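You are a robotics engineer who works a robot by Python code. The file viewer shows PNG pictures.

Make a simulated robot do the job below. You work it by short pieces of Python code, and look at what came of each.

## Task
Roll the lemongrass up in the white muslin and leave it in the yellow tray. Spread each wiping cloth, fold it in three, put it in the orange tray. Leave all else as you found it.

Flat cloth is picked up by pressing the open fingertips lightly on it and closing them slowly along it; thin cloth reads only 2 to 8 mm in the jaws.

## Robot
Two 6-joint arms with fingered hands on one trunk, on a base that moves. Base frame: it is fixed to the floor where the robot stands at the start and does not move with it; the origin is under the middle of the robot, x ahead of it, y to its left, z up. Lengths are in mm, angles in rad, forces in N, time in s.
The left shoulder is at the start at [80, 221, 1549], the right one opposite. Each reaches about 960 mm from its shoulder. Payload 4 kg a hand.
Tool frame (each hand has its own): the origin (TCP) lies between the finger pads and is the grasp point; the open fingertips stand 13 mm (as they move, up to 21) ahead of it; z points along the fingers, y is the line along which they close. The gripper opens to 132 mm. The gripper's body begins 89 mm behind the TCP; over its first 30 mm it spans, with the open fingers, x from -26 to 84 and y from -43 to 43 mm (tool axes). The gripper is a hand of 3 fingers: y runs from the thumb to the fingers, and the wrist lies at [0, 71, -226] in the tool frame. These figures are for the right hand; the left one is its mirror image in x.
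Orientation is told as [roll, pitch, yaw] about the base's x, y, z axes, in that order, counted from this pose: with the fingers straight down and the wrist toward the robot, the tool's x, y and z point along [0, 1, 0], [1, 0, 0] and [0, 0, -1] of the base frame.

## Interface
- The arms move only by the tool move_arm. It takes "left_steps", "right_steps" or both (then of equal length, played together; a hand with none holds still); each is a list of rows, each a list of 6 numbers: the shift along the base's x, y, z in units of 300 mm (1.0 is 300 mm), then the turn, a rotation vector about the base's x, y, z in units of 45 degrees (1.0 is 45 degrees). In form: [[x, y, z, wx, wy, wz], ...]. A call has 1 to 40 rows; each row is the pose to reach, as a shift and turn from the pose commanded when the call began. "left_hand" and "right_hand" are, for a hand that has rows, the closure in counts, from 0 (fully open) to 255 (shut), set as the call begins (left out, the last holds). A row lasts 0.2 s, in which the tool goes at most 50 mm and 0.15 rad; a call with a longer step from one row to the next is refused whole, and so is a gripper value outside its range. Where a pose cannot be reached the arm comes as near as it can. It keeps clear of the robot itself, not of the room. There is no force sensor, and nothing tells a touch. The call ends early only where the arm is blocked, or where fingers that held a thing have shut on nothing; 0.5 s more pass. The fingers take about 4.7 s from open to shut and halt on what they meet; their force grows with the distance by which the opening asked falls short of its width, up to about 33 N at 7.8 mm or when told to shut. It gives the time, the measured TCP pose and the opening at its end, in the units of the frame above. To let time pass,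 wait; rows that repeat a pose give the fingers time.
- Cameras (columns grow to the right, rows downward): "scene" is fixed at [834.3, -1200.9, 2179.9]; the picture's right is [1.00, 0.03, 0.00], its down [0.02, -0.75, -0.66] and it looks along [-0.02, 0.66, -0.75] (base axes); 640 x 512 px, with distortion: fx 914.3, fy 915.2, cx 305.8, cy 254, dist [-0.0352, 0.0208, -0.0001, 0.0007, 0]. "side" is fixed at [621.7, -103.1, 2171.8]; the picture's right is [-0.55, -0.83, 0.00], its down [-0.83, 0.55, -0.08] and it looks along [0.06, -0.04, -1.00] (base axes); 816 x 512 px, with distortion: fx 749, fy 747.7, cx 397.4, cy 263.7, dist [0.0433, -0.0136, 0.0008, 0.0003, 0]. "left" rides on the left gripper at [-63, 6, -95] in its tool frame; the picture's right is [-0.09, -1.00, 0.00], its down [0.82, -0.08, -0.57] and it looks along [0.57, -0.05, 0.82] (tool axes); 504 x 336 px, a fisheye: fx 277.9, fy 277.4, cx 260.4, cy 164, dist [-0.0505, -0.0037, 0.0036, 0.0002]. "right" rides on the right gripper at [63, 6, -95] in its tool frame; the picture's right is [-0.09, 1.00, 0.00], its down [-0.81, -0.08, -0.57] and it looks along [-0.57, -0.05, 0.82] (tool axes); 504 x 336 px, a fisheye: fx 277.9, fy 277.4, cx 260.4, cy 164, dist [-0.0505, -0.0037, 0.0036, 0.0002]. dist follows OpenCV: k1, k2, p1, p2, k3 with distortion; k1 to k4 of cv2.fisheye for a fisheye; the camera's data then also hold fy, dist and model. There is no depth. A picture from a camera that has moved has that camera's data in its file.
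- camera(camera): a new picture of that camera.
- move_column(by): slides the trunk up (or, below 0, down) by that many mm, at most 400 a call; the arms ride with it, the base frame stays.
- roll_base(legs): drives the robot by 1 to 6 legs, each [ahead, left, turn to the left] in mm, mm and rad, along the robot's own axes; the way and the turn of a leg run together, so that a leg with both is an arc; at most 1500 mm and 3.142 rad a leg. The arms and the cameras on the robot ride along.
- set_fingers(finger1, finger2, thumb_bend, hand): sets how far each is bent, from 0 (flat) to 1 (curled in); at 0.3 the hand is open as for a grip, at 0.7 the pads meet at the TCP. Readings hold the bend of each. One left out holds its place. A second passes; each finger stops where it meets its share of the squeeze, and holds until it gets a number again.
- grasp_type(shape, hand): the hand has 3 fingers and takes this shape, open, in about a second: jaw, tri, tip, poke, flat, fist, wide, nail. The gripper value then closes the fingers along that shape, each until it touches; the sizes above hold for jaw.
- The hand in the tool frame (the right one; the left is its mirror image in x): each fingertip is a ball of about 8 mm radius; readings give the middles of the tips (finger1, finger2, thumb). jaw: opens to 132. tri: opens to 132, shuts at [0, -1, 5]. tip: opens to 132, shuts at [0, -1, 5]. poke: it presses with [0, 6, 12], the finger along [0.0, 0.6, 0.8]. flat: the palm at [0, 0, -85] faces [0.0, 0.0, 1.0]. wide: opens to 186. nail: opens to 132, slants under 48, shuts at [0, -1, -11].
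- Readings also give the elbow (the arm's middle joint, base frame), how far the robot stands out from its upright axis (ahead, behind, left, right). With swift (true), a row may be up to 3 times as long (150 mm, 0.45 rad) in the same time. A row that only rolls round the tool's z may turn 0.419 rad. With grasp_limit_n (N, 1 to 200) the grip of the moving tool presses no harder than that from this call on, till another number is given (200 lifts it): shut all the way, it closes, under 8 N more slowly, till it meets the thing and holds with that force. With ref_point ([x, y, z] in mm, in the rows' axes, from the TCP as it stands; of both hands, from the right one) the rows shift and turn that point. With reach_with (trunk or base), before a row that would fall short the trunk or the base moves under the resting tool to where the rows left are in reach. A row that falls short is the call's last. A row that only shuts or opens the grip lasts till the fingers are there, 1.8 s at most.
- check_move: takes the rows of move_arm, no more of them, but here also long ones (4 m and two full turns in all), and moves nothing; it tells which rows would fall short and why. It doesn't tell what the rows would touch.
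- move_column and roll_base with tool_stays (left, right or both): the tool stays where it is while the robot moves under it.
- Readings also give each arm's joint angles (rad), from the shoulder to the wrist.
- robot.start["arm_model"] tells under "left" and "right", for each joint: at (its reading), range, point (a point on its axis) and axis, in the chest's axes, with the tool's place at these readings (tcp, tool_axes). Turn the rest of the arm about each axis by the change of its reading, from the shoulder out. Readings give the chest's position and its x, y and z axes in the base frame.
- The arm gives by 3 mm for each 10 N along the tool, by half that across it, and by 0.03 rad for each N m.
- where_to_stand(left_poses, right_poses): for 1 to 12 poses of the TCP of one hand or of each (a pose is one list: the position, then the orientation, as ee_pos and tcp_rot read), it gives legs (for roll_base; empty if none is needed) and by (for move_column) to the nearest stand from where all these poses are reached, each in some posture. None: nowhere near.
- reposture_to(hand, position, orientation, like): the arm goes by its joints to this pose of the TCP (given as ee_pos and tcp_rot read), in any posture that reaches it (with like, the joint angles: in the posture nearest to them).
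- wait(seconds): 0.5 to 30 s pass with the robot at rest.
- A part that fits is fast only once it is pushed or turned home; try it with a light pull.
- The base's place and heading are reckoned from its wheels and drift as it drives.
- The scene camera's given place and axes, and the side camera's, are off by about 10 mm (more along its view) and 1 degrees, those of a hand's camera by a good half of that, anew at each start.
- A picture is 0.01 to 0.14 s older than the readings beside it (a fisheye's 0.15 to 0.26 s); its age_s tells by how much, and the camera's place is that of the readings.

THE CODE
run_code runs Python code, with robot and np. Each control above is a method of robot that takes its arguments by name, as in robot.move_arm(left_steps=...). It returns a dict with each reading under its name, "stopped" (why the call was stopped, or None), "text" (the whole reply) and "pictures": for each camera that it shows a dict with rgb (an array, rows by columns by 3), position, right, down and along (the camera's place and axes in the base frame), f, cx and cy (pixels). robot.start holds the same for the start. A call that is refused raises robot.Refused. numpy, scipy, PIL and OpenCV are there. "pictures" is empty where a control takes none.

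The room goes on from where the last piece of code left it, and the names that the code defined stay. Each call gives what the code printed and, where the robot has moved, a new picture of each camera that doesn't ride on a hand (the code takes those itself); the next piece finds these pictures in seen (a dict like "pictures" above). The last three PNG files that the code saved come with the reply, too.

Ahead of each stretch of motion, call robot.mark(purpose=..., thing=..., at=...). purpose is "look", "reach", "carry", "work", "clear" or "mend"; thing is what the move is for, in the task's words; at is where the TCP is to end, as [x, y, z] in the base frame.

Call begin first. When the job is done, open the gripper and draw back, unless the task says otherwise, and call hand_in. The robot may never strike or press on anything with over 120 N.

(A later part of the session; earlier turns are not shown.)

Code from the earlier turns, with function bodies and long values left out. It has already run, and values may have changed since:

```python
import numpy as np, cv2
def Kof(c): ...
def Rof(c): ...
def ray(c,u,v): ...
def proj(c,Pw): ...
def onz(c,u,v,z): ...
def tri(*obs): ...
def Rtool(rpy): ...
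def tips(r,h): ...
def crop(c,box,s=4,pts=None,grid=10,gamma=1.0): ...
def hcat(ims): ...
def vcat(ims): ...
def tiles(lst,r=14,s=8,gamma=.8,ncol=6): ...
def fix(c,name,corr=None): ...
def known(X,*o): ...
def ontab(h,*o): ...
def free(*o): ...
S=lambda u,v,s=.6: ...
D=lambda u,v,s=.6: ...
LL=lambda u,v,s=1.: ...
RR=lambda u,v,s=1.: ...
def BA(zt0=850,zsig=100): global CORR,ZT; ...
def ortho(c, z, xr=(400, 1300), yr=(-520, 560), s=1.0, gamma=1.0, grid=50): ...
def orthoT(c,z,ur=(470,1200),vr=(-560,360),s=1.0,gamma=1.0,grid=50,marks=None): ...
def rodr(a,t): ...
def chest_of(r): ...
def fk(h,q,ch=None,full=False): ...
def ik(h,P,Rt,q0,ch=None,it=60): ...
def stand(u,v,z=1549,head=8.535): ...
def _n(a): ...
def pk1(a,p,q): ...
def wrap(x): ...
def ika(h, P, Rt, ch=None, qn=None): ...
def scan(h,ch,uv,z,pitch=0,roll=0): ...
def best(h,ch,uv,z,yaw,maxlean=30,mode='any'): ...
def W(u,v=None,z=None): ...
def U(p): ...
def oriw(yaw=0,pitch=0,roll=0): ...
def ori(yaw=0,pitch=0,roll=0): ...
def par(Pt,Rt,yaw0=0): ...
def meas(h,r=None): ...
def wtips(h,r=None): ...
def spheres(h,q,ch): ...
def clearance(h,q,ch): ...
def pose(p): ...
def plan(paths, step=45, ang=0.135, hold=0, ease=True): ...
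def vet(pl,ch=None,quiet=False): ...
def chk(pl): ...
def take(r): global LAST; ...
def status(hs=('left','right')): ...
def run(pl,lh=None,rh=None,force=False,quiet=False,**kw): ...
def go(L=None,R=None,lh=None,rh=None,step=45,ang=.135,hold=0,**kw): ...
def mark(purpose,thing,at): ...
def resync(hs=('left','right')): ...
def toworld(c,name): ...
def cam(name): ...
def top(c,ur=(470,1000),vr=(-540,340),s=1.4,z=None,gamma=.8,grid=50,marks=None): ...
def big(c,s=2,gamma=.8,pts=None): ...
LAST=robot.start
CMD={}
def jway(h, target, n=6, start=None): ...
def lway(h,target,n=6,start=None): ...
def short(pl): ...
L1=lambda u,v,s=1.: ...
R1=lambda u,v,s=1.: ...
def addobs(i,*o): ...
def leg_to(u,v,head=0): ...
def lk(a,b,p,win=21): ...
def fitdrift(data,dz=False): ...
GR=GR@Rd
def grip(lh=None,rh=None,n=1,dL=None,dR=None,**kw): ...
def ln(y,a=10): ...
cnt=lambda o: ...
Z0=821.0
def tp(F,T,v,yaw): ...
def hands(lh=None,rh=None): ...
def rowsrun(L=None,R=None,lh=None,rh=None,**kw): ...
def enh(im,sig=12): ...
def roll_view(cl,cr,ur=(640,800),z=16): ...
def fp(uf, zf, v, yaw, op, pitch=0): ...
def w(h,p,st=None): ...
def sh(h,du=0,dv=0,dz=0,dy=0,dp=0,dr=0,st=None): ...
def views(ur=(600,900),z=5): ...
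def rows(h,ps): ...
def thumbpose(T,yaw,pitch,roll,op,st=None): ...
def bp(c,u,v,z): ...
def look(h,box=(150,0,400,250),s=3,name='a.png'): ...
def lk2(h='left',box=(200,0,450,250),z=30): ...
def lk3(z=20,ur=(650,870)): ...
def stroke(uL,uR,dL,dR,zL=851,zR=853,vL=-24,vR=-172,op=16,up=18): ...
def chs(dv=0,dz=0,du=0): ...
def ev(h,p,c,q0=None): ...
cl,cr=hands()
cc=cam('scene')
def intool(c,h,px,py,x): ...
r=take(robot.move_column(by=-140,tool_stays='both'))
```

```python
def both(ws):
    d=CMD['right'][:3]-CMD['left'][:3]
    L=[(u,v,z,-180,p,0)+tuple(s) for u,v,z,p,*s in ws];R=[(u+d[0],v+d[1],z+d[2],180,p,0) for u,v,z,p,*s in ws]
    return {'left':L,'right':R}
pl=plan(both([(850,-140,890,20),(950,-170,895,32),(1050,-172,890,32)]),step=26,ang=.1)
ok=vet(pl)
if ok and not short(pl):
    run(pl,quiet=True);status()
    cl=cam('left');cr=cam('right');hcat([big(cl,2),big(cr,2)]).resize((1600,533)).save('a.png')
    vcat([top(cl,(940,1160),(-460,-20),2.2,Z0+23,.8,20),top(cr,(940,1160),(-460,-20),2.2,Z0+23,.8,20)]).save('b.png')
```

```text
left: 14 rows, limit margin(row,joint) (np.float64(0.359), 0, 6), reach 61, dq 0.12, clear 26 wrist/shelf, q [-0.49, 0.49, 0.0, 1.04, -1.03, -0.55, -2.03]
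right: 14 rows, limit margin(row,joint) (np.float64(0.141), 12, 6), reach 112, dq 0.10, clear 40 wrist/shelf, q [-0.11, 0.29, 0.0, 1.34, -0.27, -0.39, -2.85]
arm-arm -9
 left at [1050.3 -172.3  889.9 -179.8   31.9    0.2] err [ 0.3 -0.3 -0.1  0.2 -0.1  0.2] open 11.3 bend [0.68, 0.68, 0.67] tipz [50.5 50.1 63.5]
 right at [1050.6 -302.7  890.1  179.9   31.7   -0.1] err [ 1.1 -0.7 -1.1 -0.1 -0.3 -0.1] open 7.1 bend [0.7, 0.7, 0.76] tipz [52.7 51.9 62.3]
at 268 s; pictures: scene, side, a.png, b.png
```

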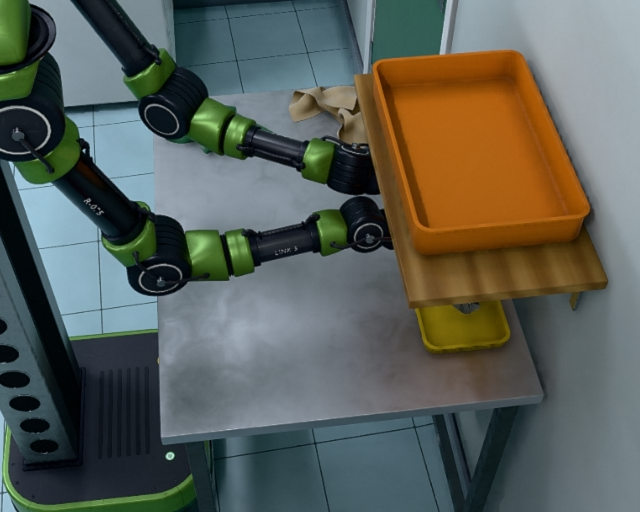

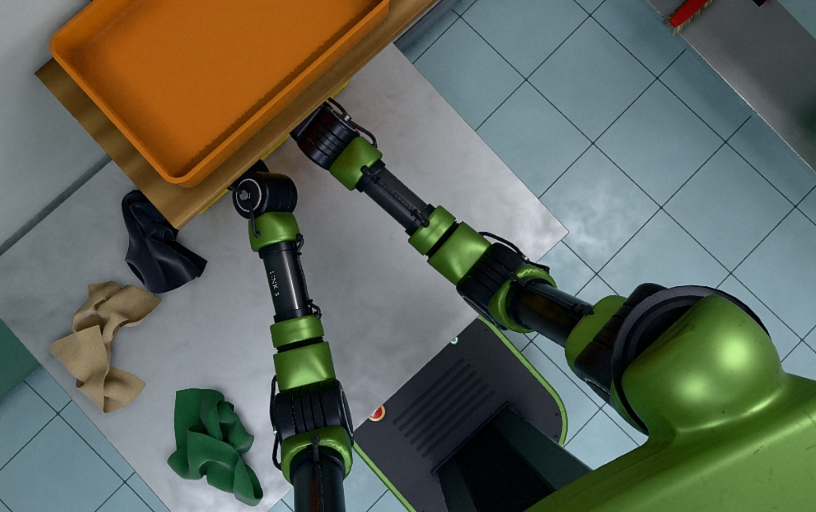

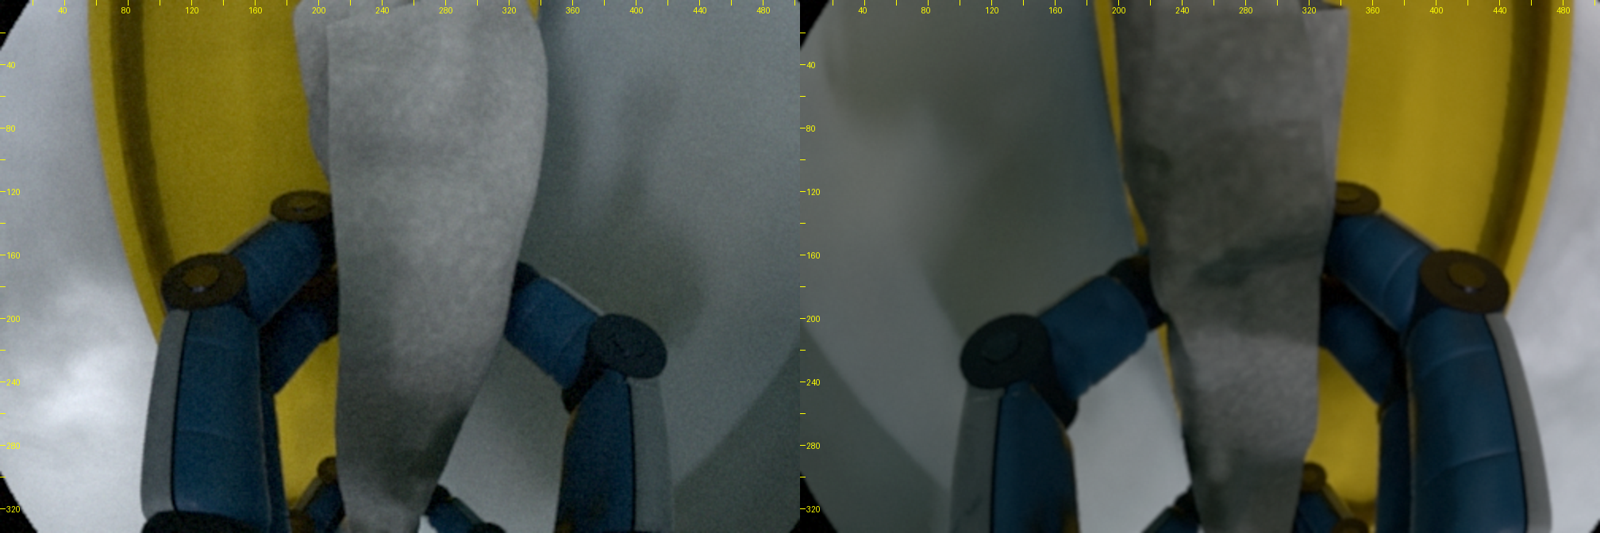

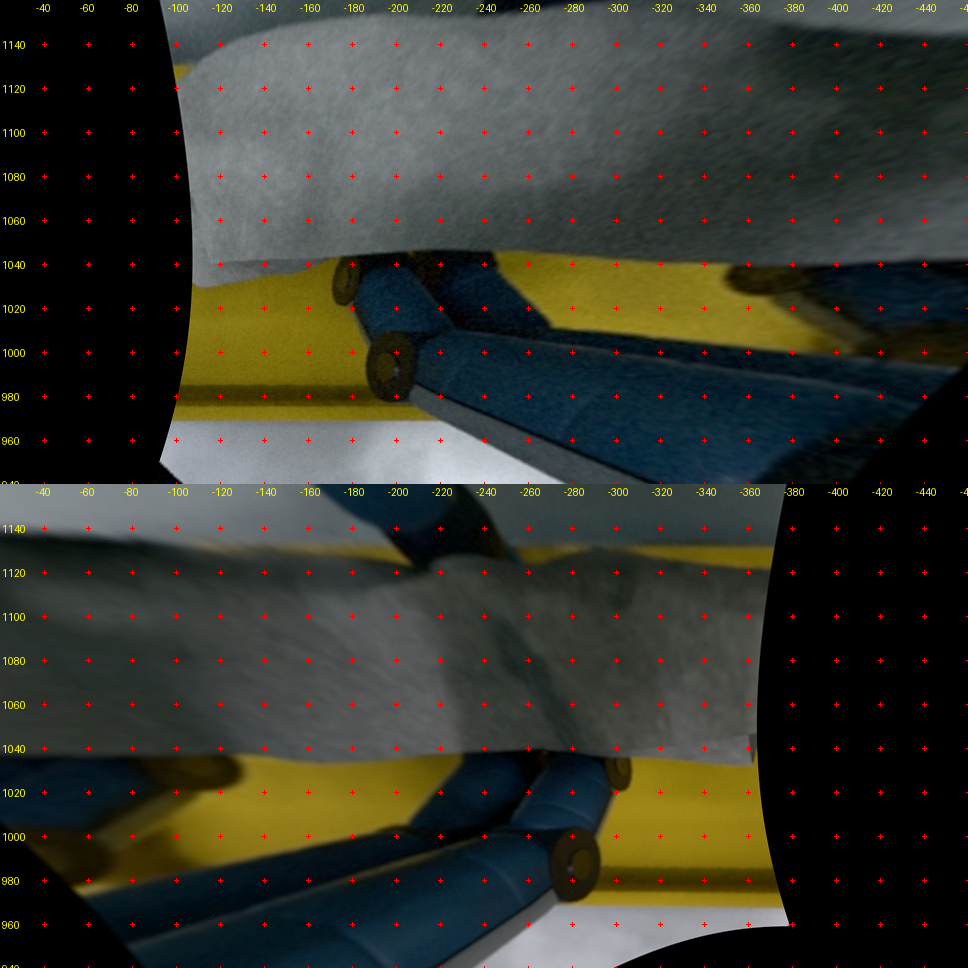

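```python
a=(1053,-172,846,-180,21,0);b=(1052.5,-302,847,177,21,0)
pl=plan({'left':[(1052,-172,866,-180,27,0),a],'right':[(1051.5,-302,867,179,27,0),b]},step=12,ang=.07)
ok=vet(pl)
if ok and not short(pl):
    mark('carry','lemongrass roll',a);run(pl,quiet=True);status()
    cl=cam('left');cr=cam('right');hcat([big(cl,2),big(cr,2)]).resize((1600,533)).save('a.png')
    cc=cam('scene');crop(cc,(400,280,530,365),8,gamma=.8).save('b.png')
```

```text
left: 4 rows, limit margin(row,joint) (np.float64(0.752), 3, 3), reach 30, dq 0.08, clear 30 wrist/shelf, q [-0.46, 0.61, 0.0, 0.79, -0.85, -0.55, -2.14]
right: 4 rows, limit margin(row,joint) (np.float64(0.154), 0, 6), reach 77, dq 0.06, clear 43 wrist/shelf, q [-0.11, 0.4, 0.0, 1.15, -0.27, -0.5, -2.81]
arm-arm -6
 left at [1054.3 -173.2  848.5 -180.1   21.5   -0. ] err [ 1.3 -1.2  2.5 -0.1  0.5 -0. ] open 9.4 bend [0.68, 0.7, 0.68] tipz [10.  11.4 20.7]
 right at [1054.5 -302.4  850.3  177.2   21.2    0.2] err [ 2.  -0.4  3.3  0.2  0.2  0.2] open 4.8 bend [0.7, 0.7, 0.69] tipz [13.4 13.6 21.4]
at 273 s; pictures: scene, side, a.png, b.png
```

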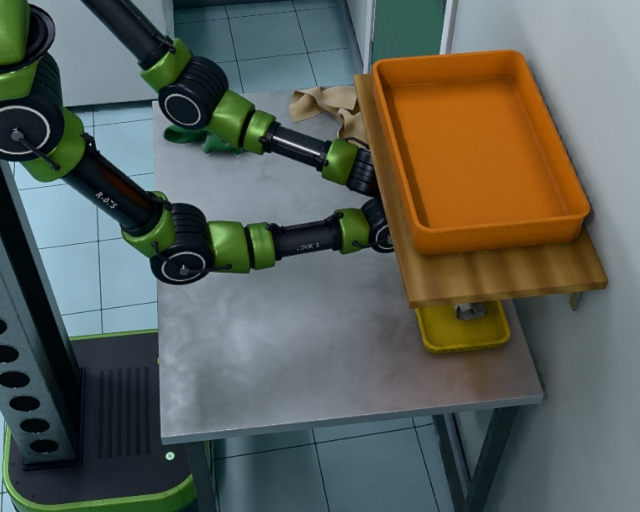

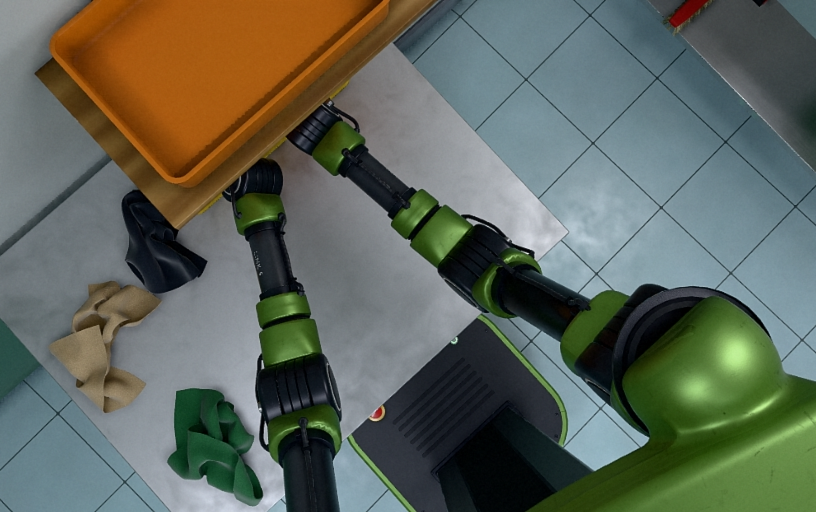

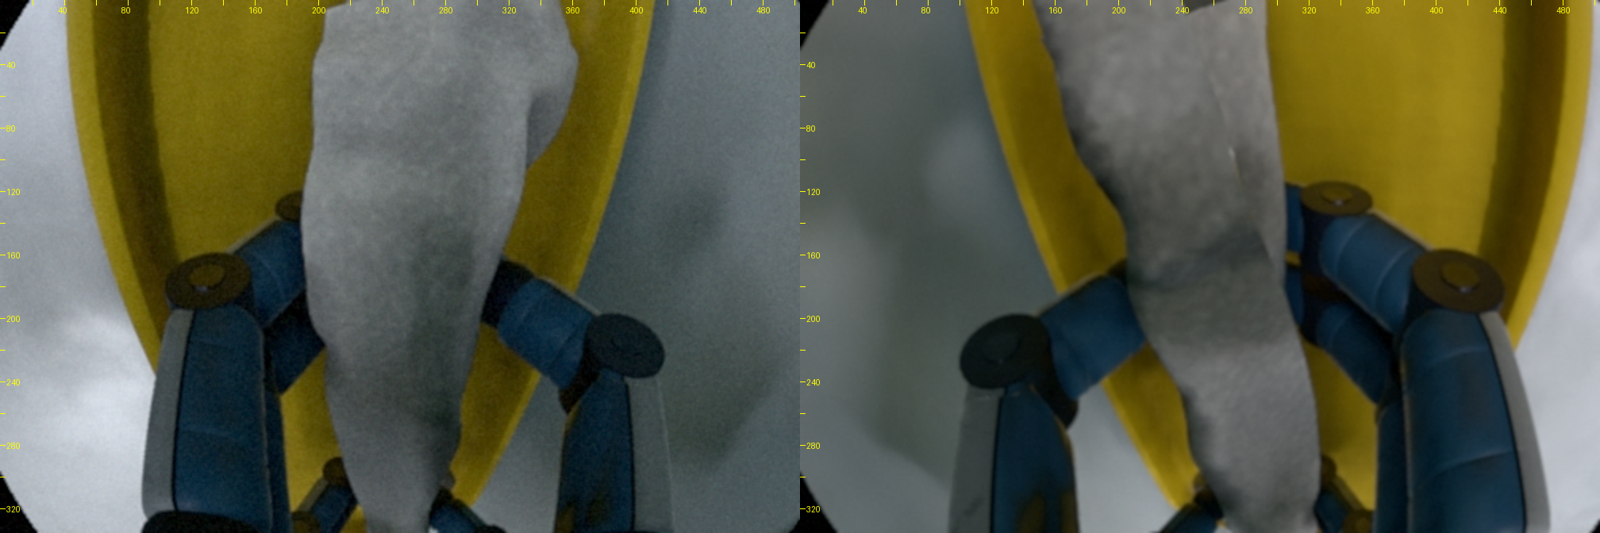

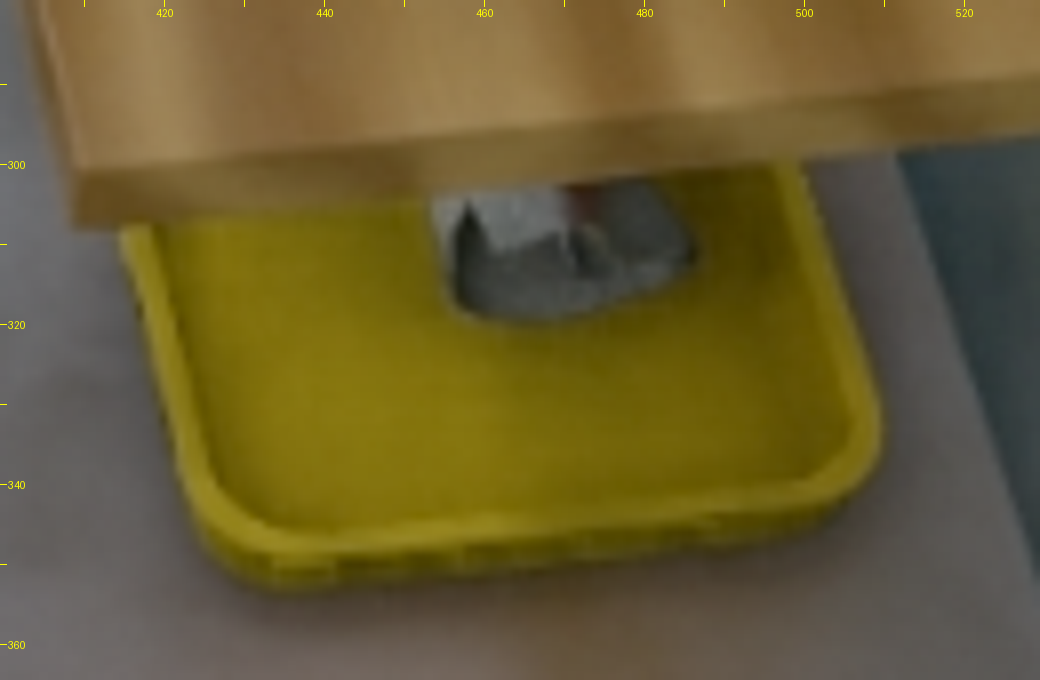

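```python
sL=CMD['left'].copy();sR=CMD['right'].copy();n=12
mark('clear','lemongrass roll',(900,-172,892))
run({'left':np.array([sL+np.array([0,0,2.5+10*(i+1)/n,0,0,0]) for i in range(n)]),'right':np.array([sR+np.array([0,0,3+9*(i+1)/n,0,0,0]) for i in range(n)])},cnt(76),cnt(76),grasp_limit_n=200,quiet=True);status()
cl=cam('left');cr=cam('right');hcat([big(cl,2),big(cr,2)]).resize((1600,533)).save('a.png')
cc=cam('scene');crop(cc,(400,280,530,365),8,gamma=.8).save('b.png')
```

```text
left at [1054.3 -171.6  858.7 -180.1   21.1   -0. ] err [ 1.3  0.4  0.2 -0.1  0.1 -0. ] open 75.9 bend [0.47, 0.47, 0.48] tipz [ 7.8  8.6 42.5]
 right at [1054.  -303.1  857.1  177.2   20.8    0.2] err [ 1.5 -1.1 -1.9  0.2 -0.2  0.2] open 77.0 bend [0.47, 0.47, 0.47] tipz [ 4.7  4.1 40.5]
at 277 s; pictures: scene, side, a.png, b.png
```

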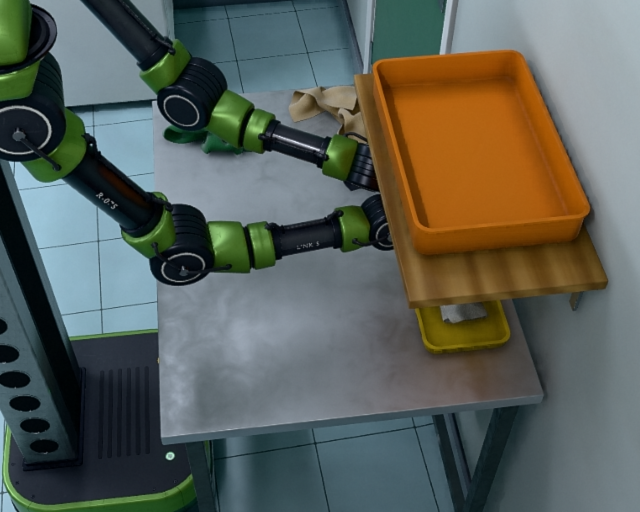

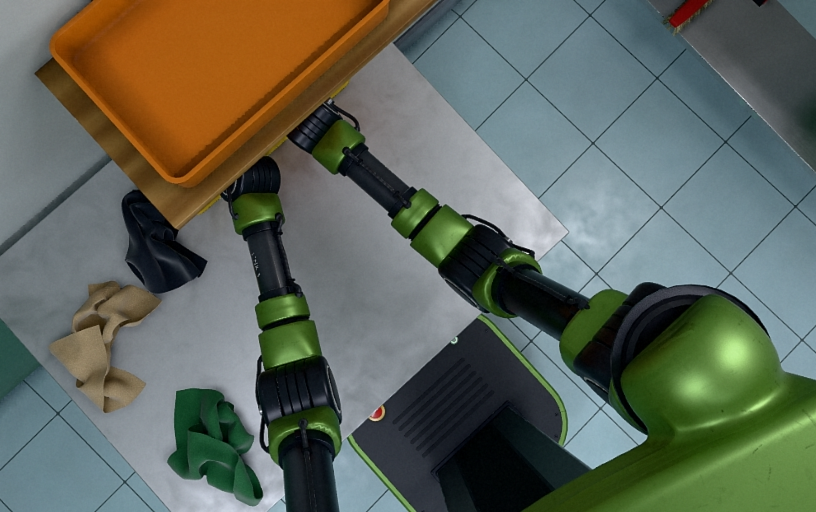

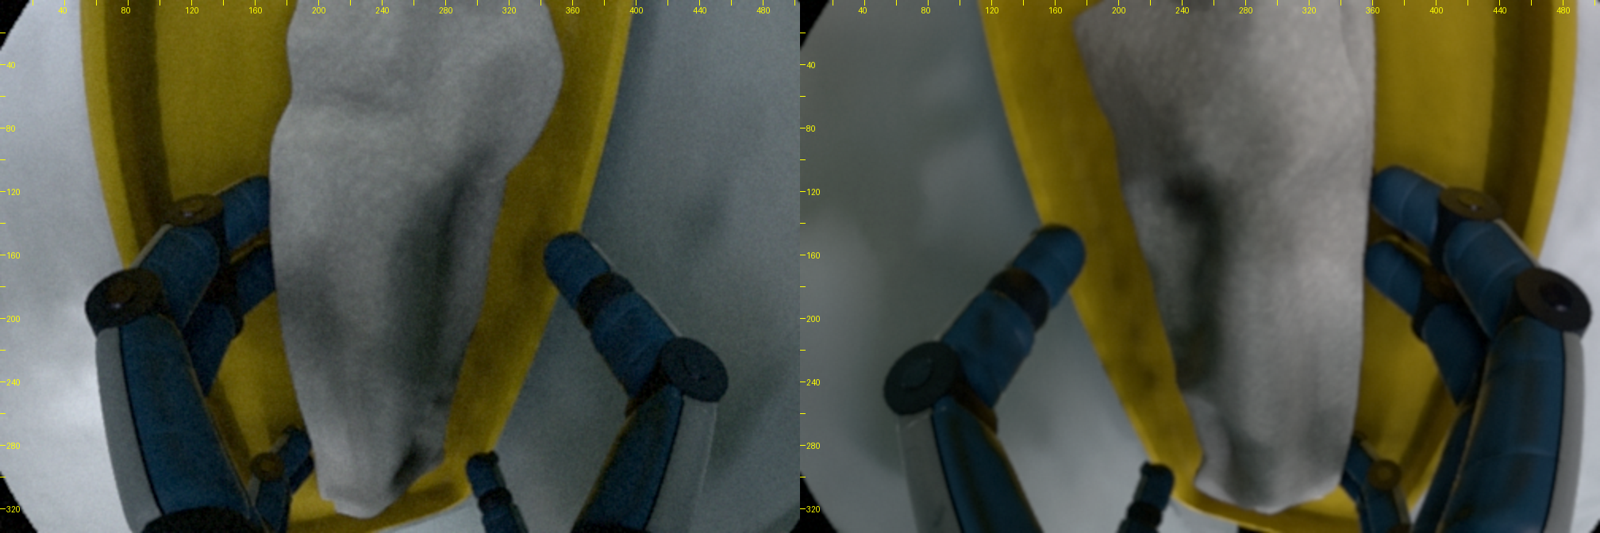

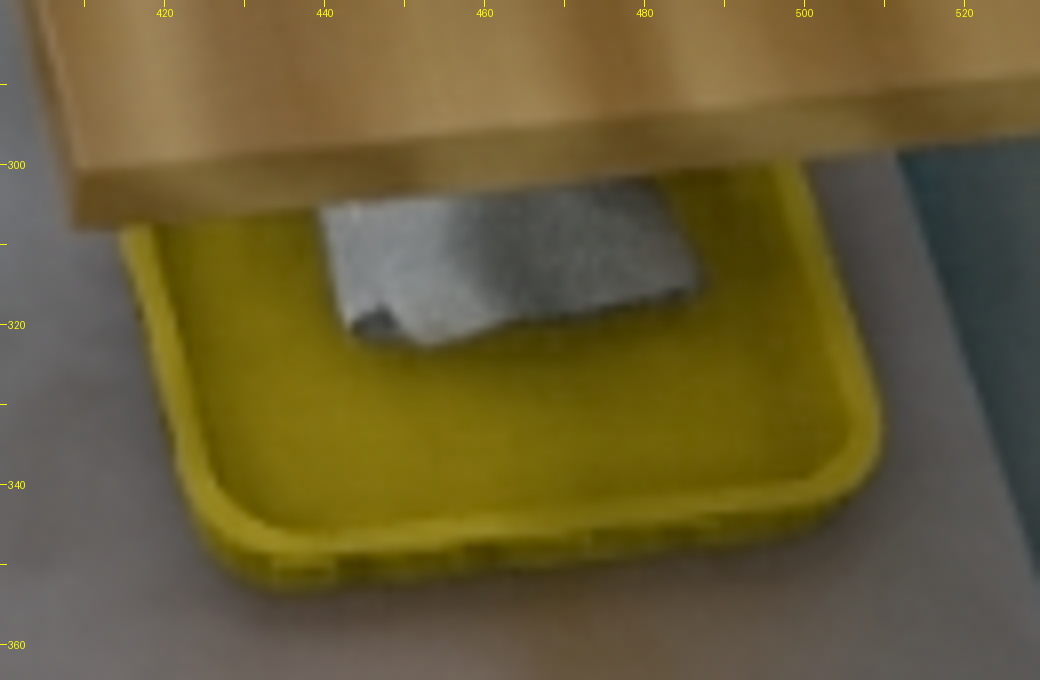

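```python
L=[sh('left',-7,0,3,st=4),sh('left',-12,0,18,dp=4,st=8),(1035,-172,892,-180,32,0)]
R=[sh('right',-7,0,4),sh('right',-12,0,19,dp=4),(1034,-302,893,177,32,0)]
go(L=L,R=R,step=15,ang=.08)
cl=cam('left');cr=cam('right');hcat([big(cl,2),big(cr,2)]).resize((1600,533)).save('a.png')
vcat([enh(top(cl,(960,1140),(-420,-60),3,Z0+18,.8,20)),enh(top(cr,(960,1140),(-420,-60),3,Z0+18,.8,20))]).save('b.png')
cc=cam('scene');crop(cc,(400,280,530,365),8,gamma=.8).save('c.png')
```

```text
left: 6 rows, limit margin(row,joint) (np.float64(0.763), 2, 6), reach 40, dq 0.11, clear 21 wrist/shelf, q [-0.5, 0.43, 0.0, 1.13, -0.99, -0.59, -2.07]
right: 6 rows, limit margin(row,joint) (np.float64(0.167), 1, 6), reach 88, dq 0.07, clear 31 wrist/shelf, q [-0.12, 0.24, 0.0, 1.42, -0.36, -0.43, -2.73]
arm-arm -8
t 278.4 chest [ 313.4 -135.5 1410. ]
 left at [1036.  -171.5  892.5 -180.    31.9   -0.2] err [ 1.   0.5  0.5 -0.  -0.1 -0.2] open 75.9 bend [0.47, 0.47, 0.48] tipz [34.4 35.1 84.6]
 right at [1035.5 -302.7  891.8  177.1   32.     0.2] err [ 1.5 -0.7 -1.2  0.1 -0.   0.2] open 77.0 bend [0.47, 0.47, 0.47] tipz [31.8 32.1 83.8]
at 278 s; pictures: scene, side, a.png, b.png, c.png
```

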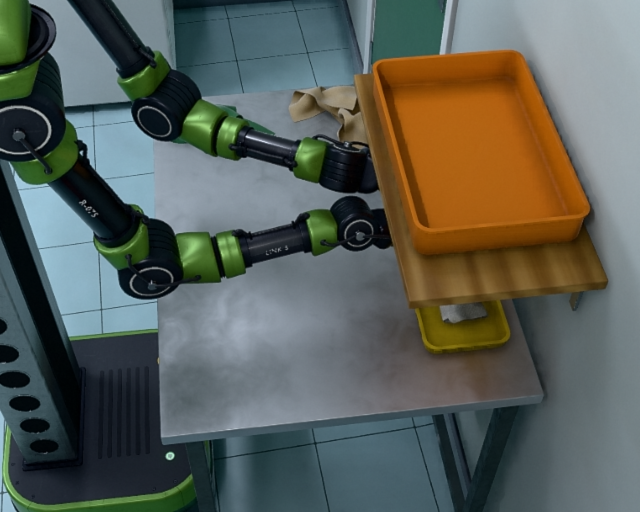

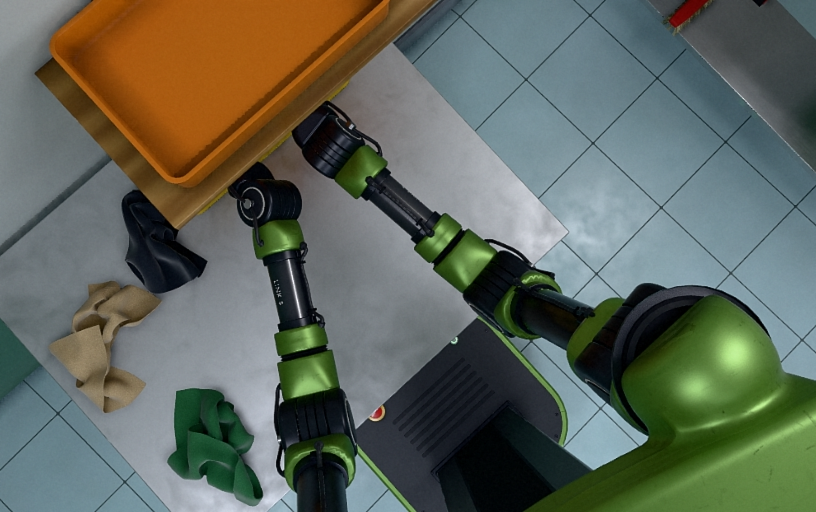

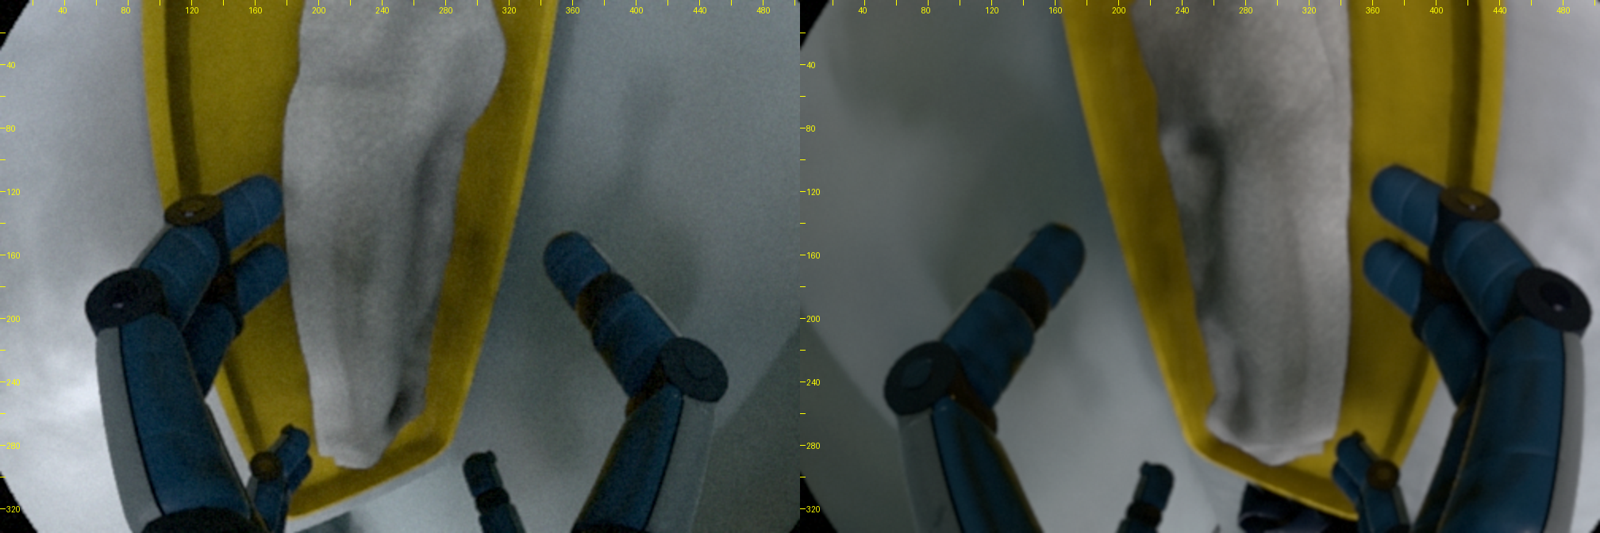

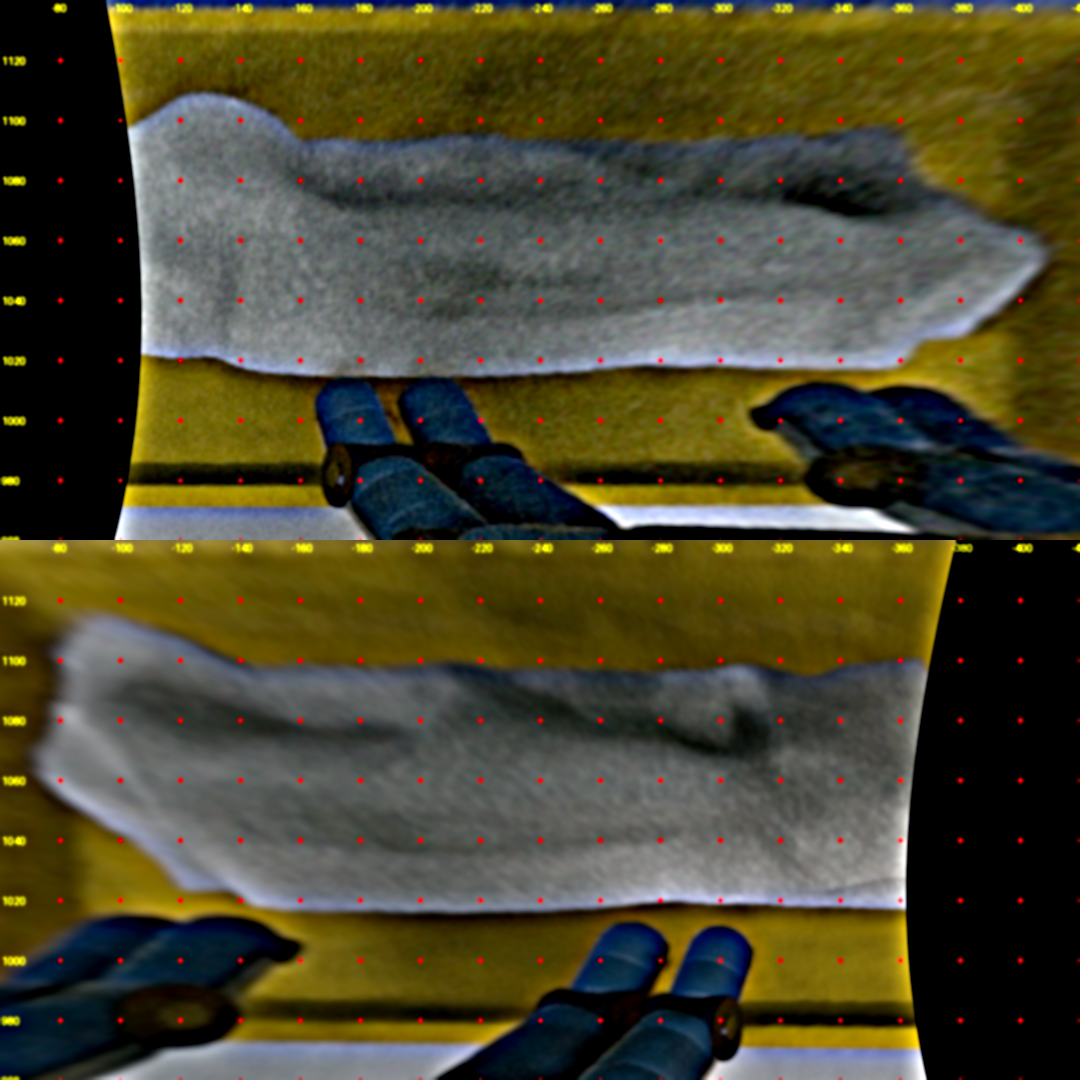

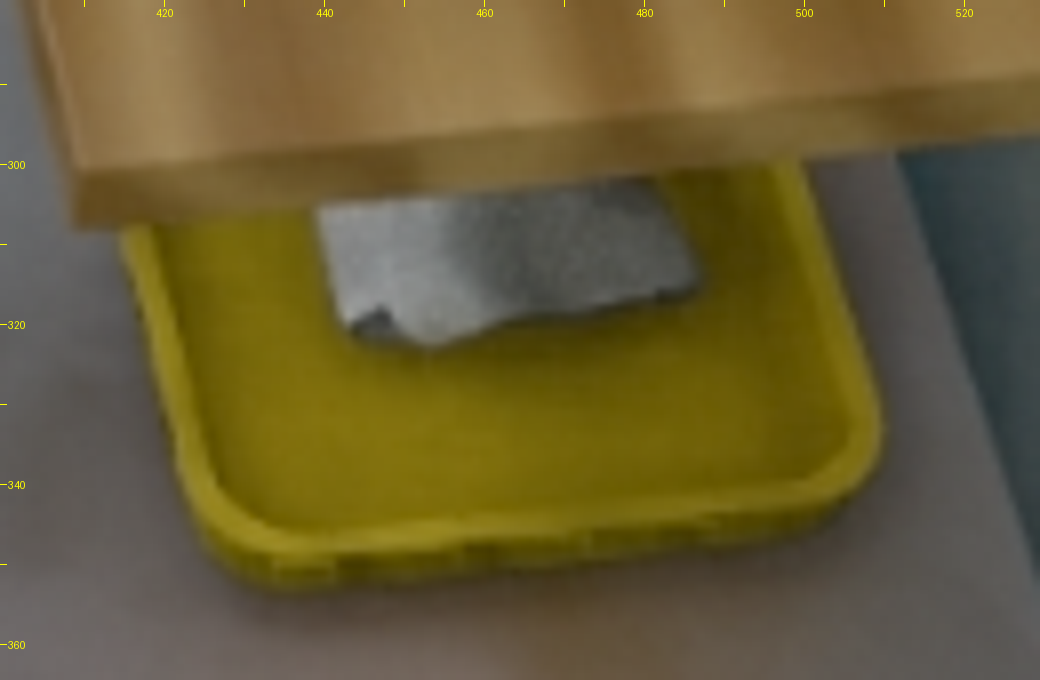

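```python
def avg(name,n=4):
    cs_=[cam(name) for _ in range(n)];c=dict(cs_[0]);c['rgb']=np.mean([x['rgb'] for x in cs_],0).round().astype(np.uint8);return c
cs=avg('side');cc=avg('scene')
top(cs,(870,1110),(-80,130),4.5,Z0+15,.45,20).save('a.png')
top(cs,(790,1030),(80,320),4.2,Z0+15,.9,20).save('b.png')
top(cs,(510,790),(90,310),3.8,Z0+15,.7,20).save('c.png')
```

```text
at 278 s; pictures: a.png, b.png, c.png
```

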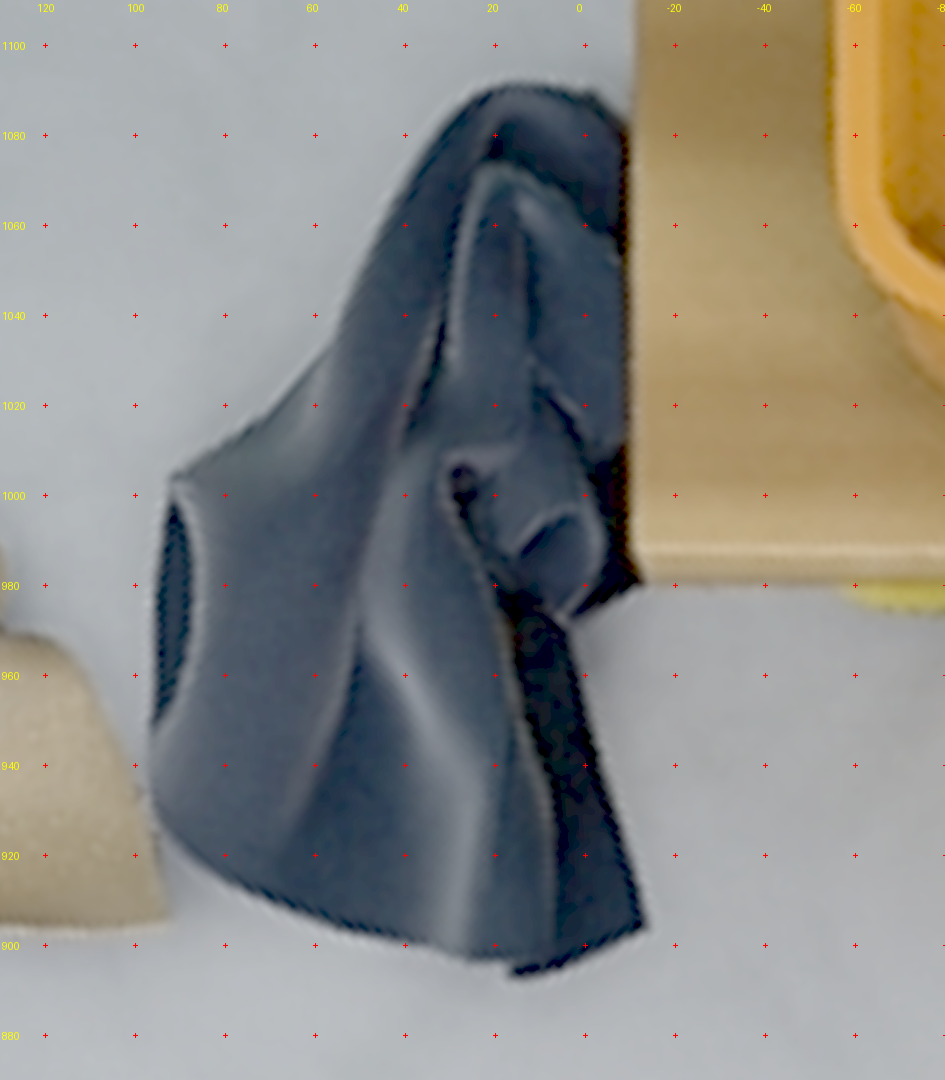

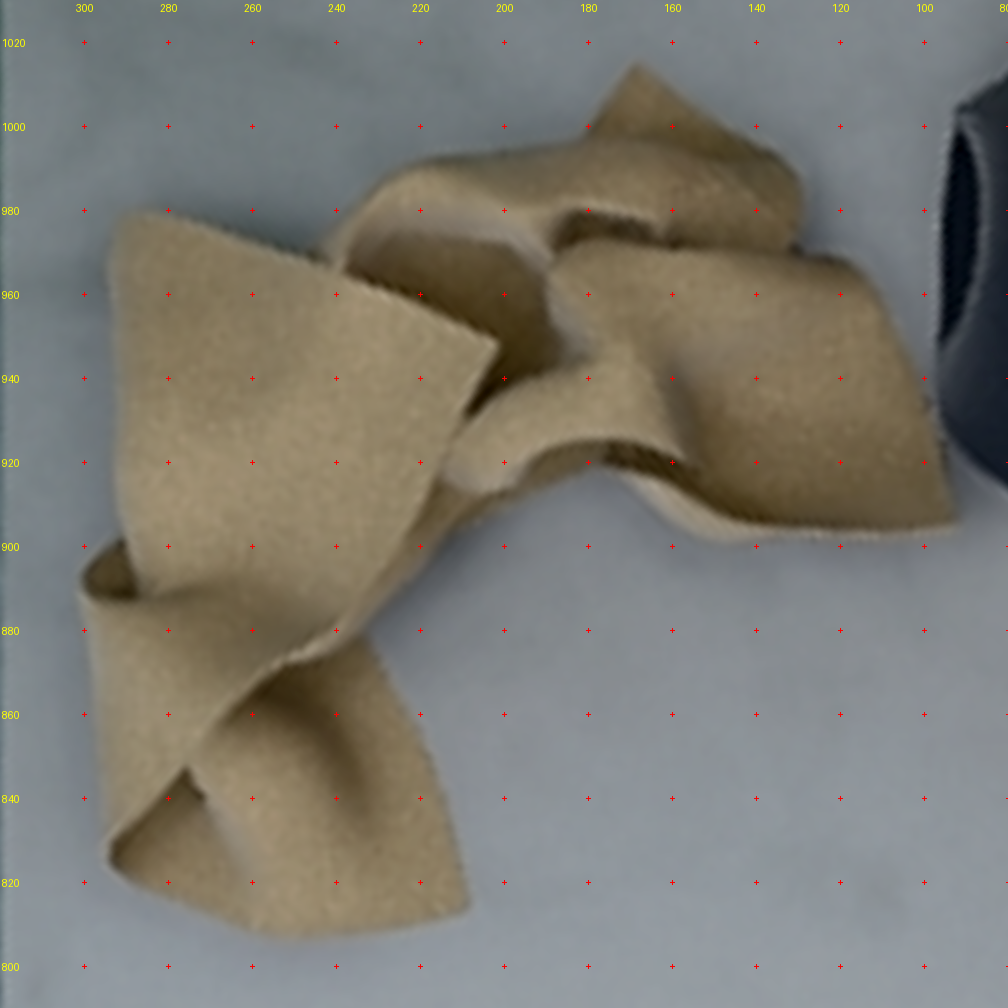

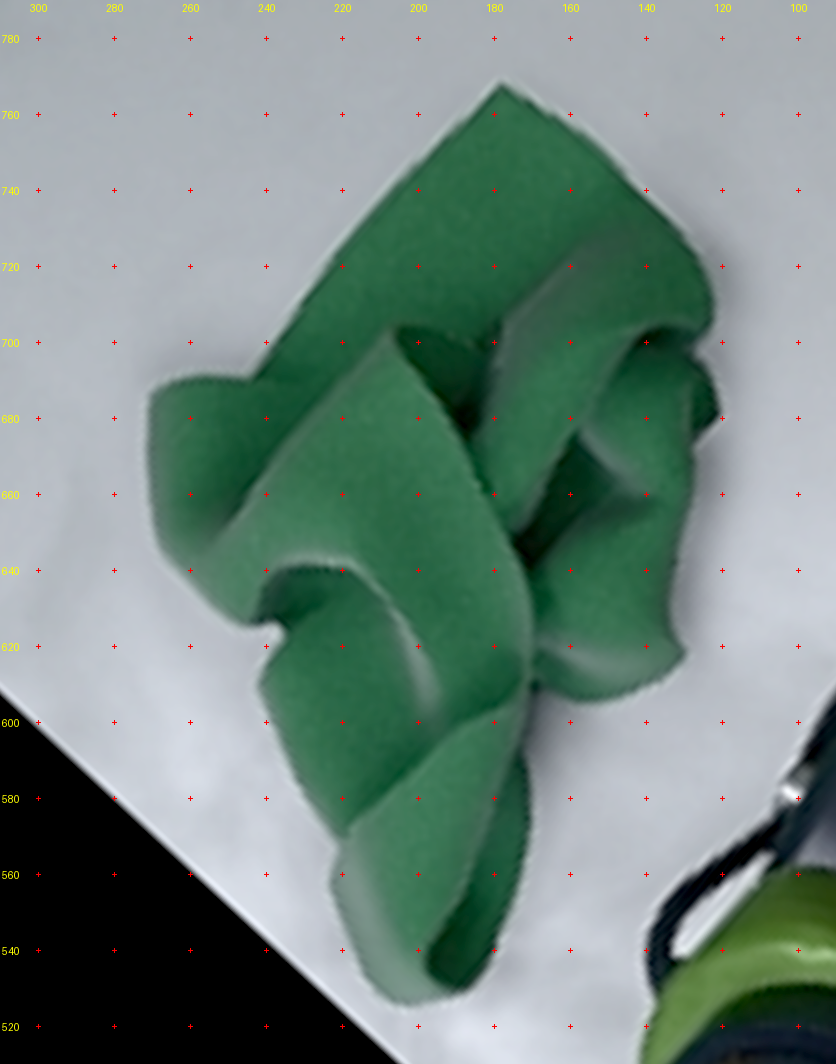

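```python
L=[(945,-155,896,-180,32,0),(900,-40,915,-180,24,0),(915,55,925,-180,18,0)]
R=[(940,-300,897,177,32,0),(840,-295,915,170,24,0),(770,-290,940,160,15,0)]
pl=plan({'left':L,'right':R},step=35);ok=vet(pl)
if ok and not short(pl):
    mark('reach','navy wiping cloth',L[-1]);run(pl,cnt(60),cnt(60))
    cl=avg('left');big(cl,3,gamma=.5).save('a.png');top(cl,(870,1120),(-90,130),4.2,Z0+15,.45,20).save('b.png')
```

```text
left: 10 rows, limit margin(row,joint) (np.float64(-0.044), 9, 6), reach 99, dq 0.14, clear 45 wrist/shelf, q [-0.08, 0.05, 0.0, 1.87, -0.09, -0.91, -3.05]
right: 10 rows, limit margin(row,joint) (np.float64(0.27), 0, 6), reach 149, dq 0.13, clear 55 wrist/shelf, q [-0.33, -0.24, 0.0, 2.23, -0.52, -1.19, -2.44]
arm-arm -3
at 278 s; pictures: none, as the robot has not moved
```

```python
L=[(945,-155,896,-178,32,0),(900,-40,915,-167,24,0),(915,45,925,-155,18,0)]
pl=plan({'left':L,'right':R},step=35);ok=vet(pl)
if ok and not short(pl):
    mark('reach','navy wiping cloth',L[-1]);run(pl,cnt(60),cnt(60))
    cl=avg('left');big(cl,3,gamma=.5).save('a.png');top(cl,(870,1120),(-90,130),4.2,Z0+15,.45,20).save('b.png')
```

```text
left: 10 rows, limit margin(row,joint) (np.float64(0.575), 9, 6), reach 98, dq 0.13, clear 44 wrist/shelf, q [-0.18, 0.08, 0.0, 1.84, -0.49, -1.05, -2.43]
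right: 10 rows, limit margin(row,joint) (np.float64(0.27), 0, 6), reach 149, dq 0.15, clear 54 wrist/shelf, q [-0.33, -0.24, 0.0, 2.23, -0.52, -1.19, -2.44]
arm-arm -4
left: 10 rows, limit margin(row,joint) (np.float64(0.575), 9, 6), reach 98, dq 0.13, clear 44 wrist/shelf, q [-0.18, 0.08, 0.0, 1.84, -0.49, -1.05, -2.43]
right: 10 rows, limit margin(row,joint) (np.float64(0.27), 0, 6), reach 149, dq 0.15, clear 54 wrist/shelf, q [-0.33, -0.24, 0.0, 2.23, -0.52, -1.19, -2.44]
arm-arm -4
t 281.7 chest [ 311.8 -134.7 1410. ]
 left at [ 916.    45.1  924.6 -155.1   18.1   -0.2] err [ 1.   0.1 -0.4 -0.1  0.1 -0.2] open 59.8 bend [0.52, 0.52, 0.52] tipz [ 77.8  80.8 102. ]
 right at [ 771.4 -290.6  938.9  160.    15.     0.2] err [ 1.4 -0.6 -1.1  0.  -0.   0.2] open 60.0 bend [0.52, 0.52, 0.52] tipz [ 93.6  96.3 114.6]
at 282 s; pictures: scene, side, a.png, b.png
```

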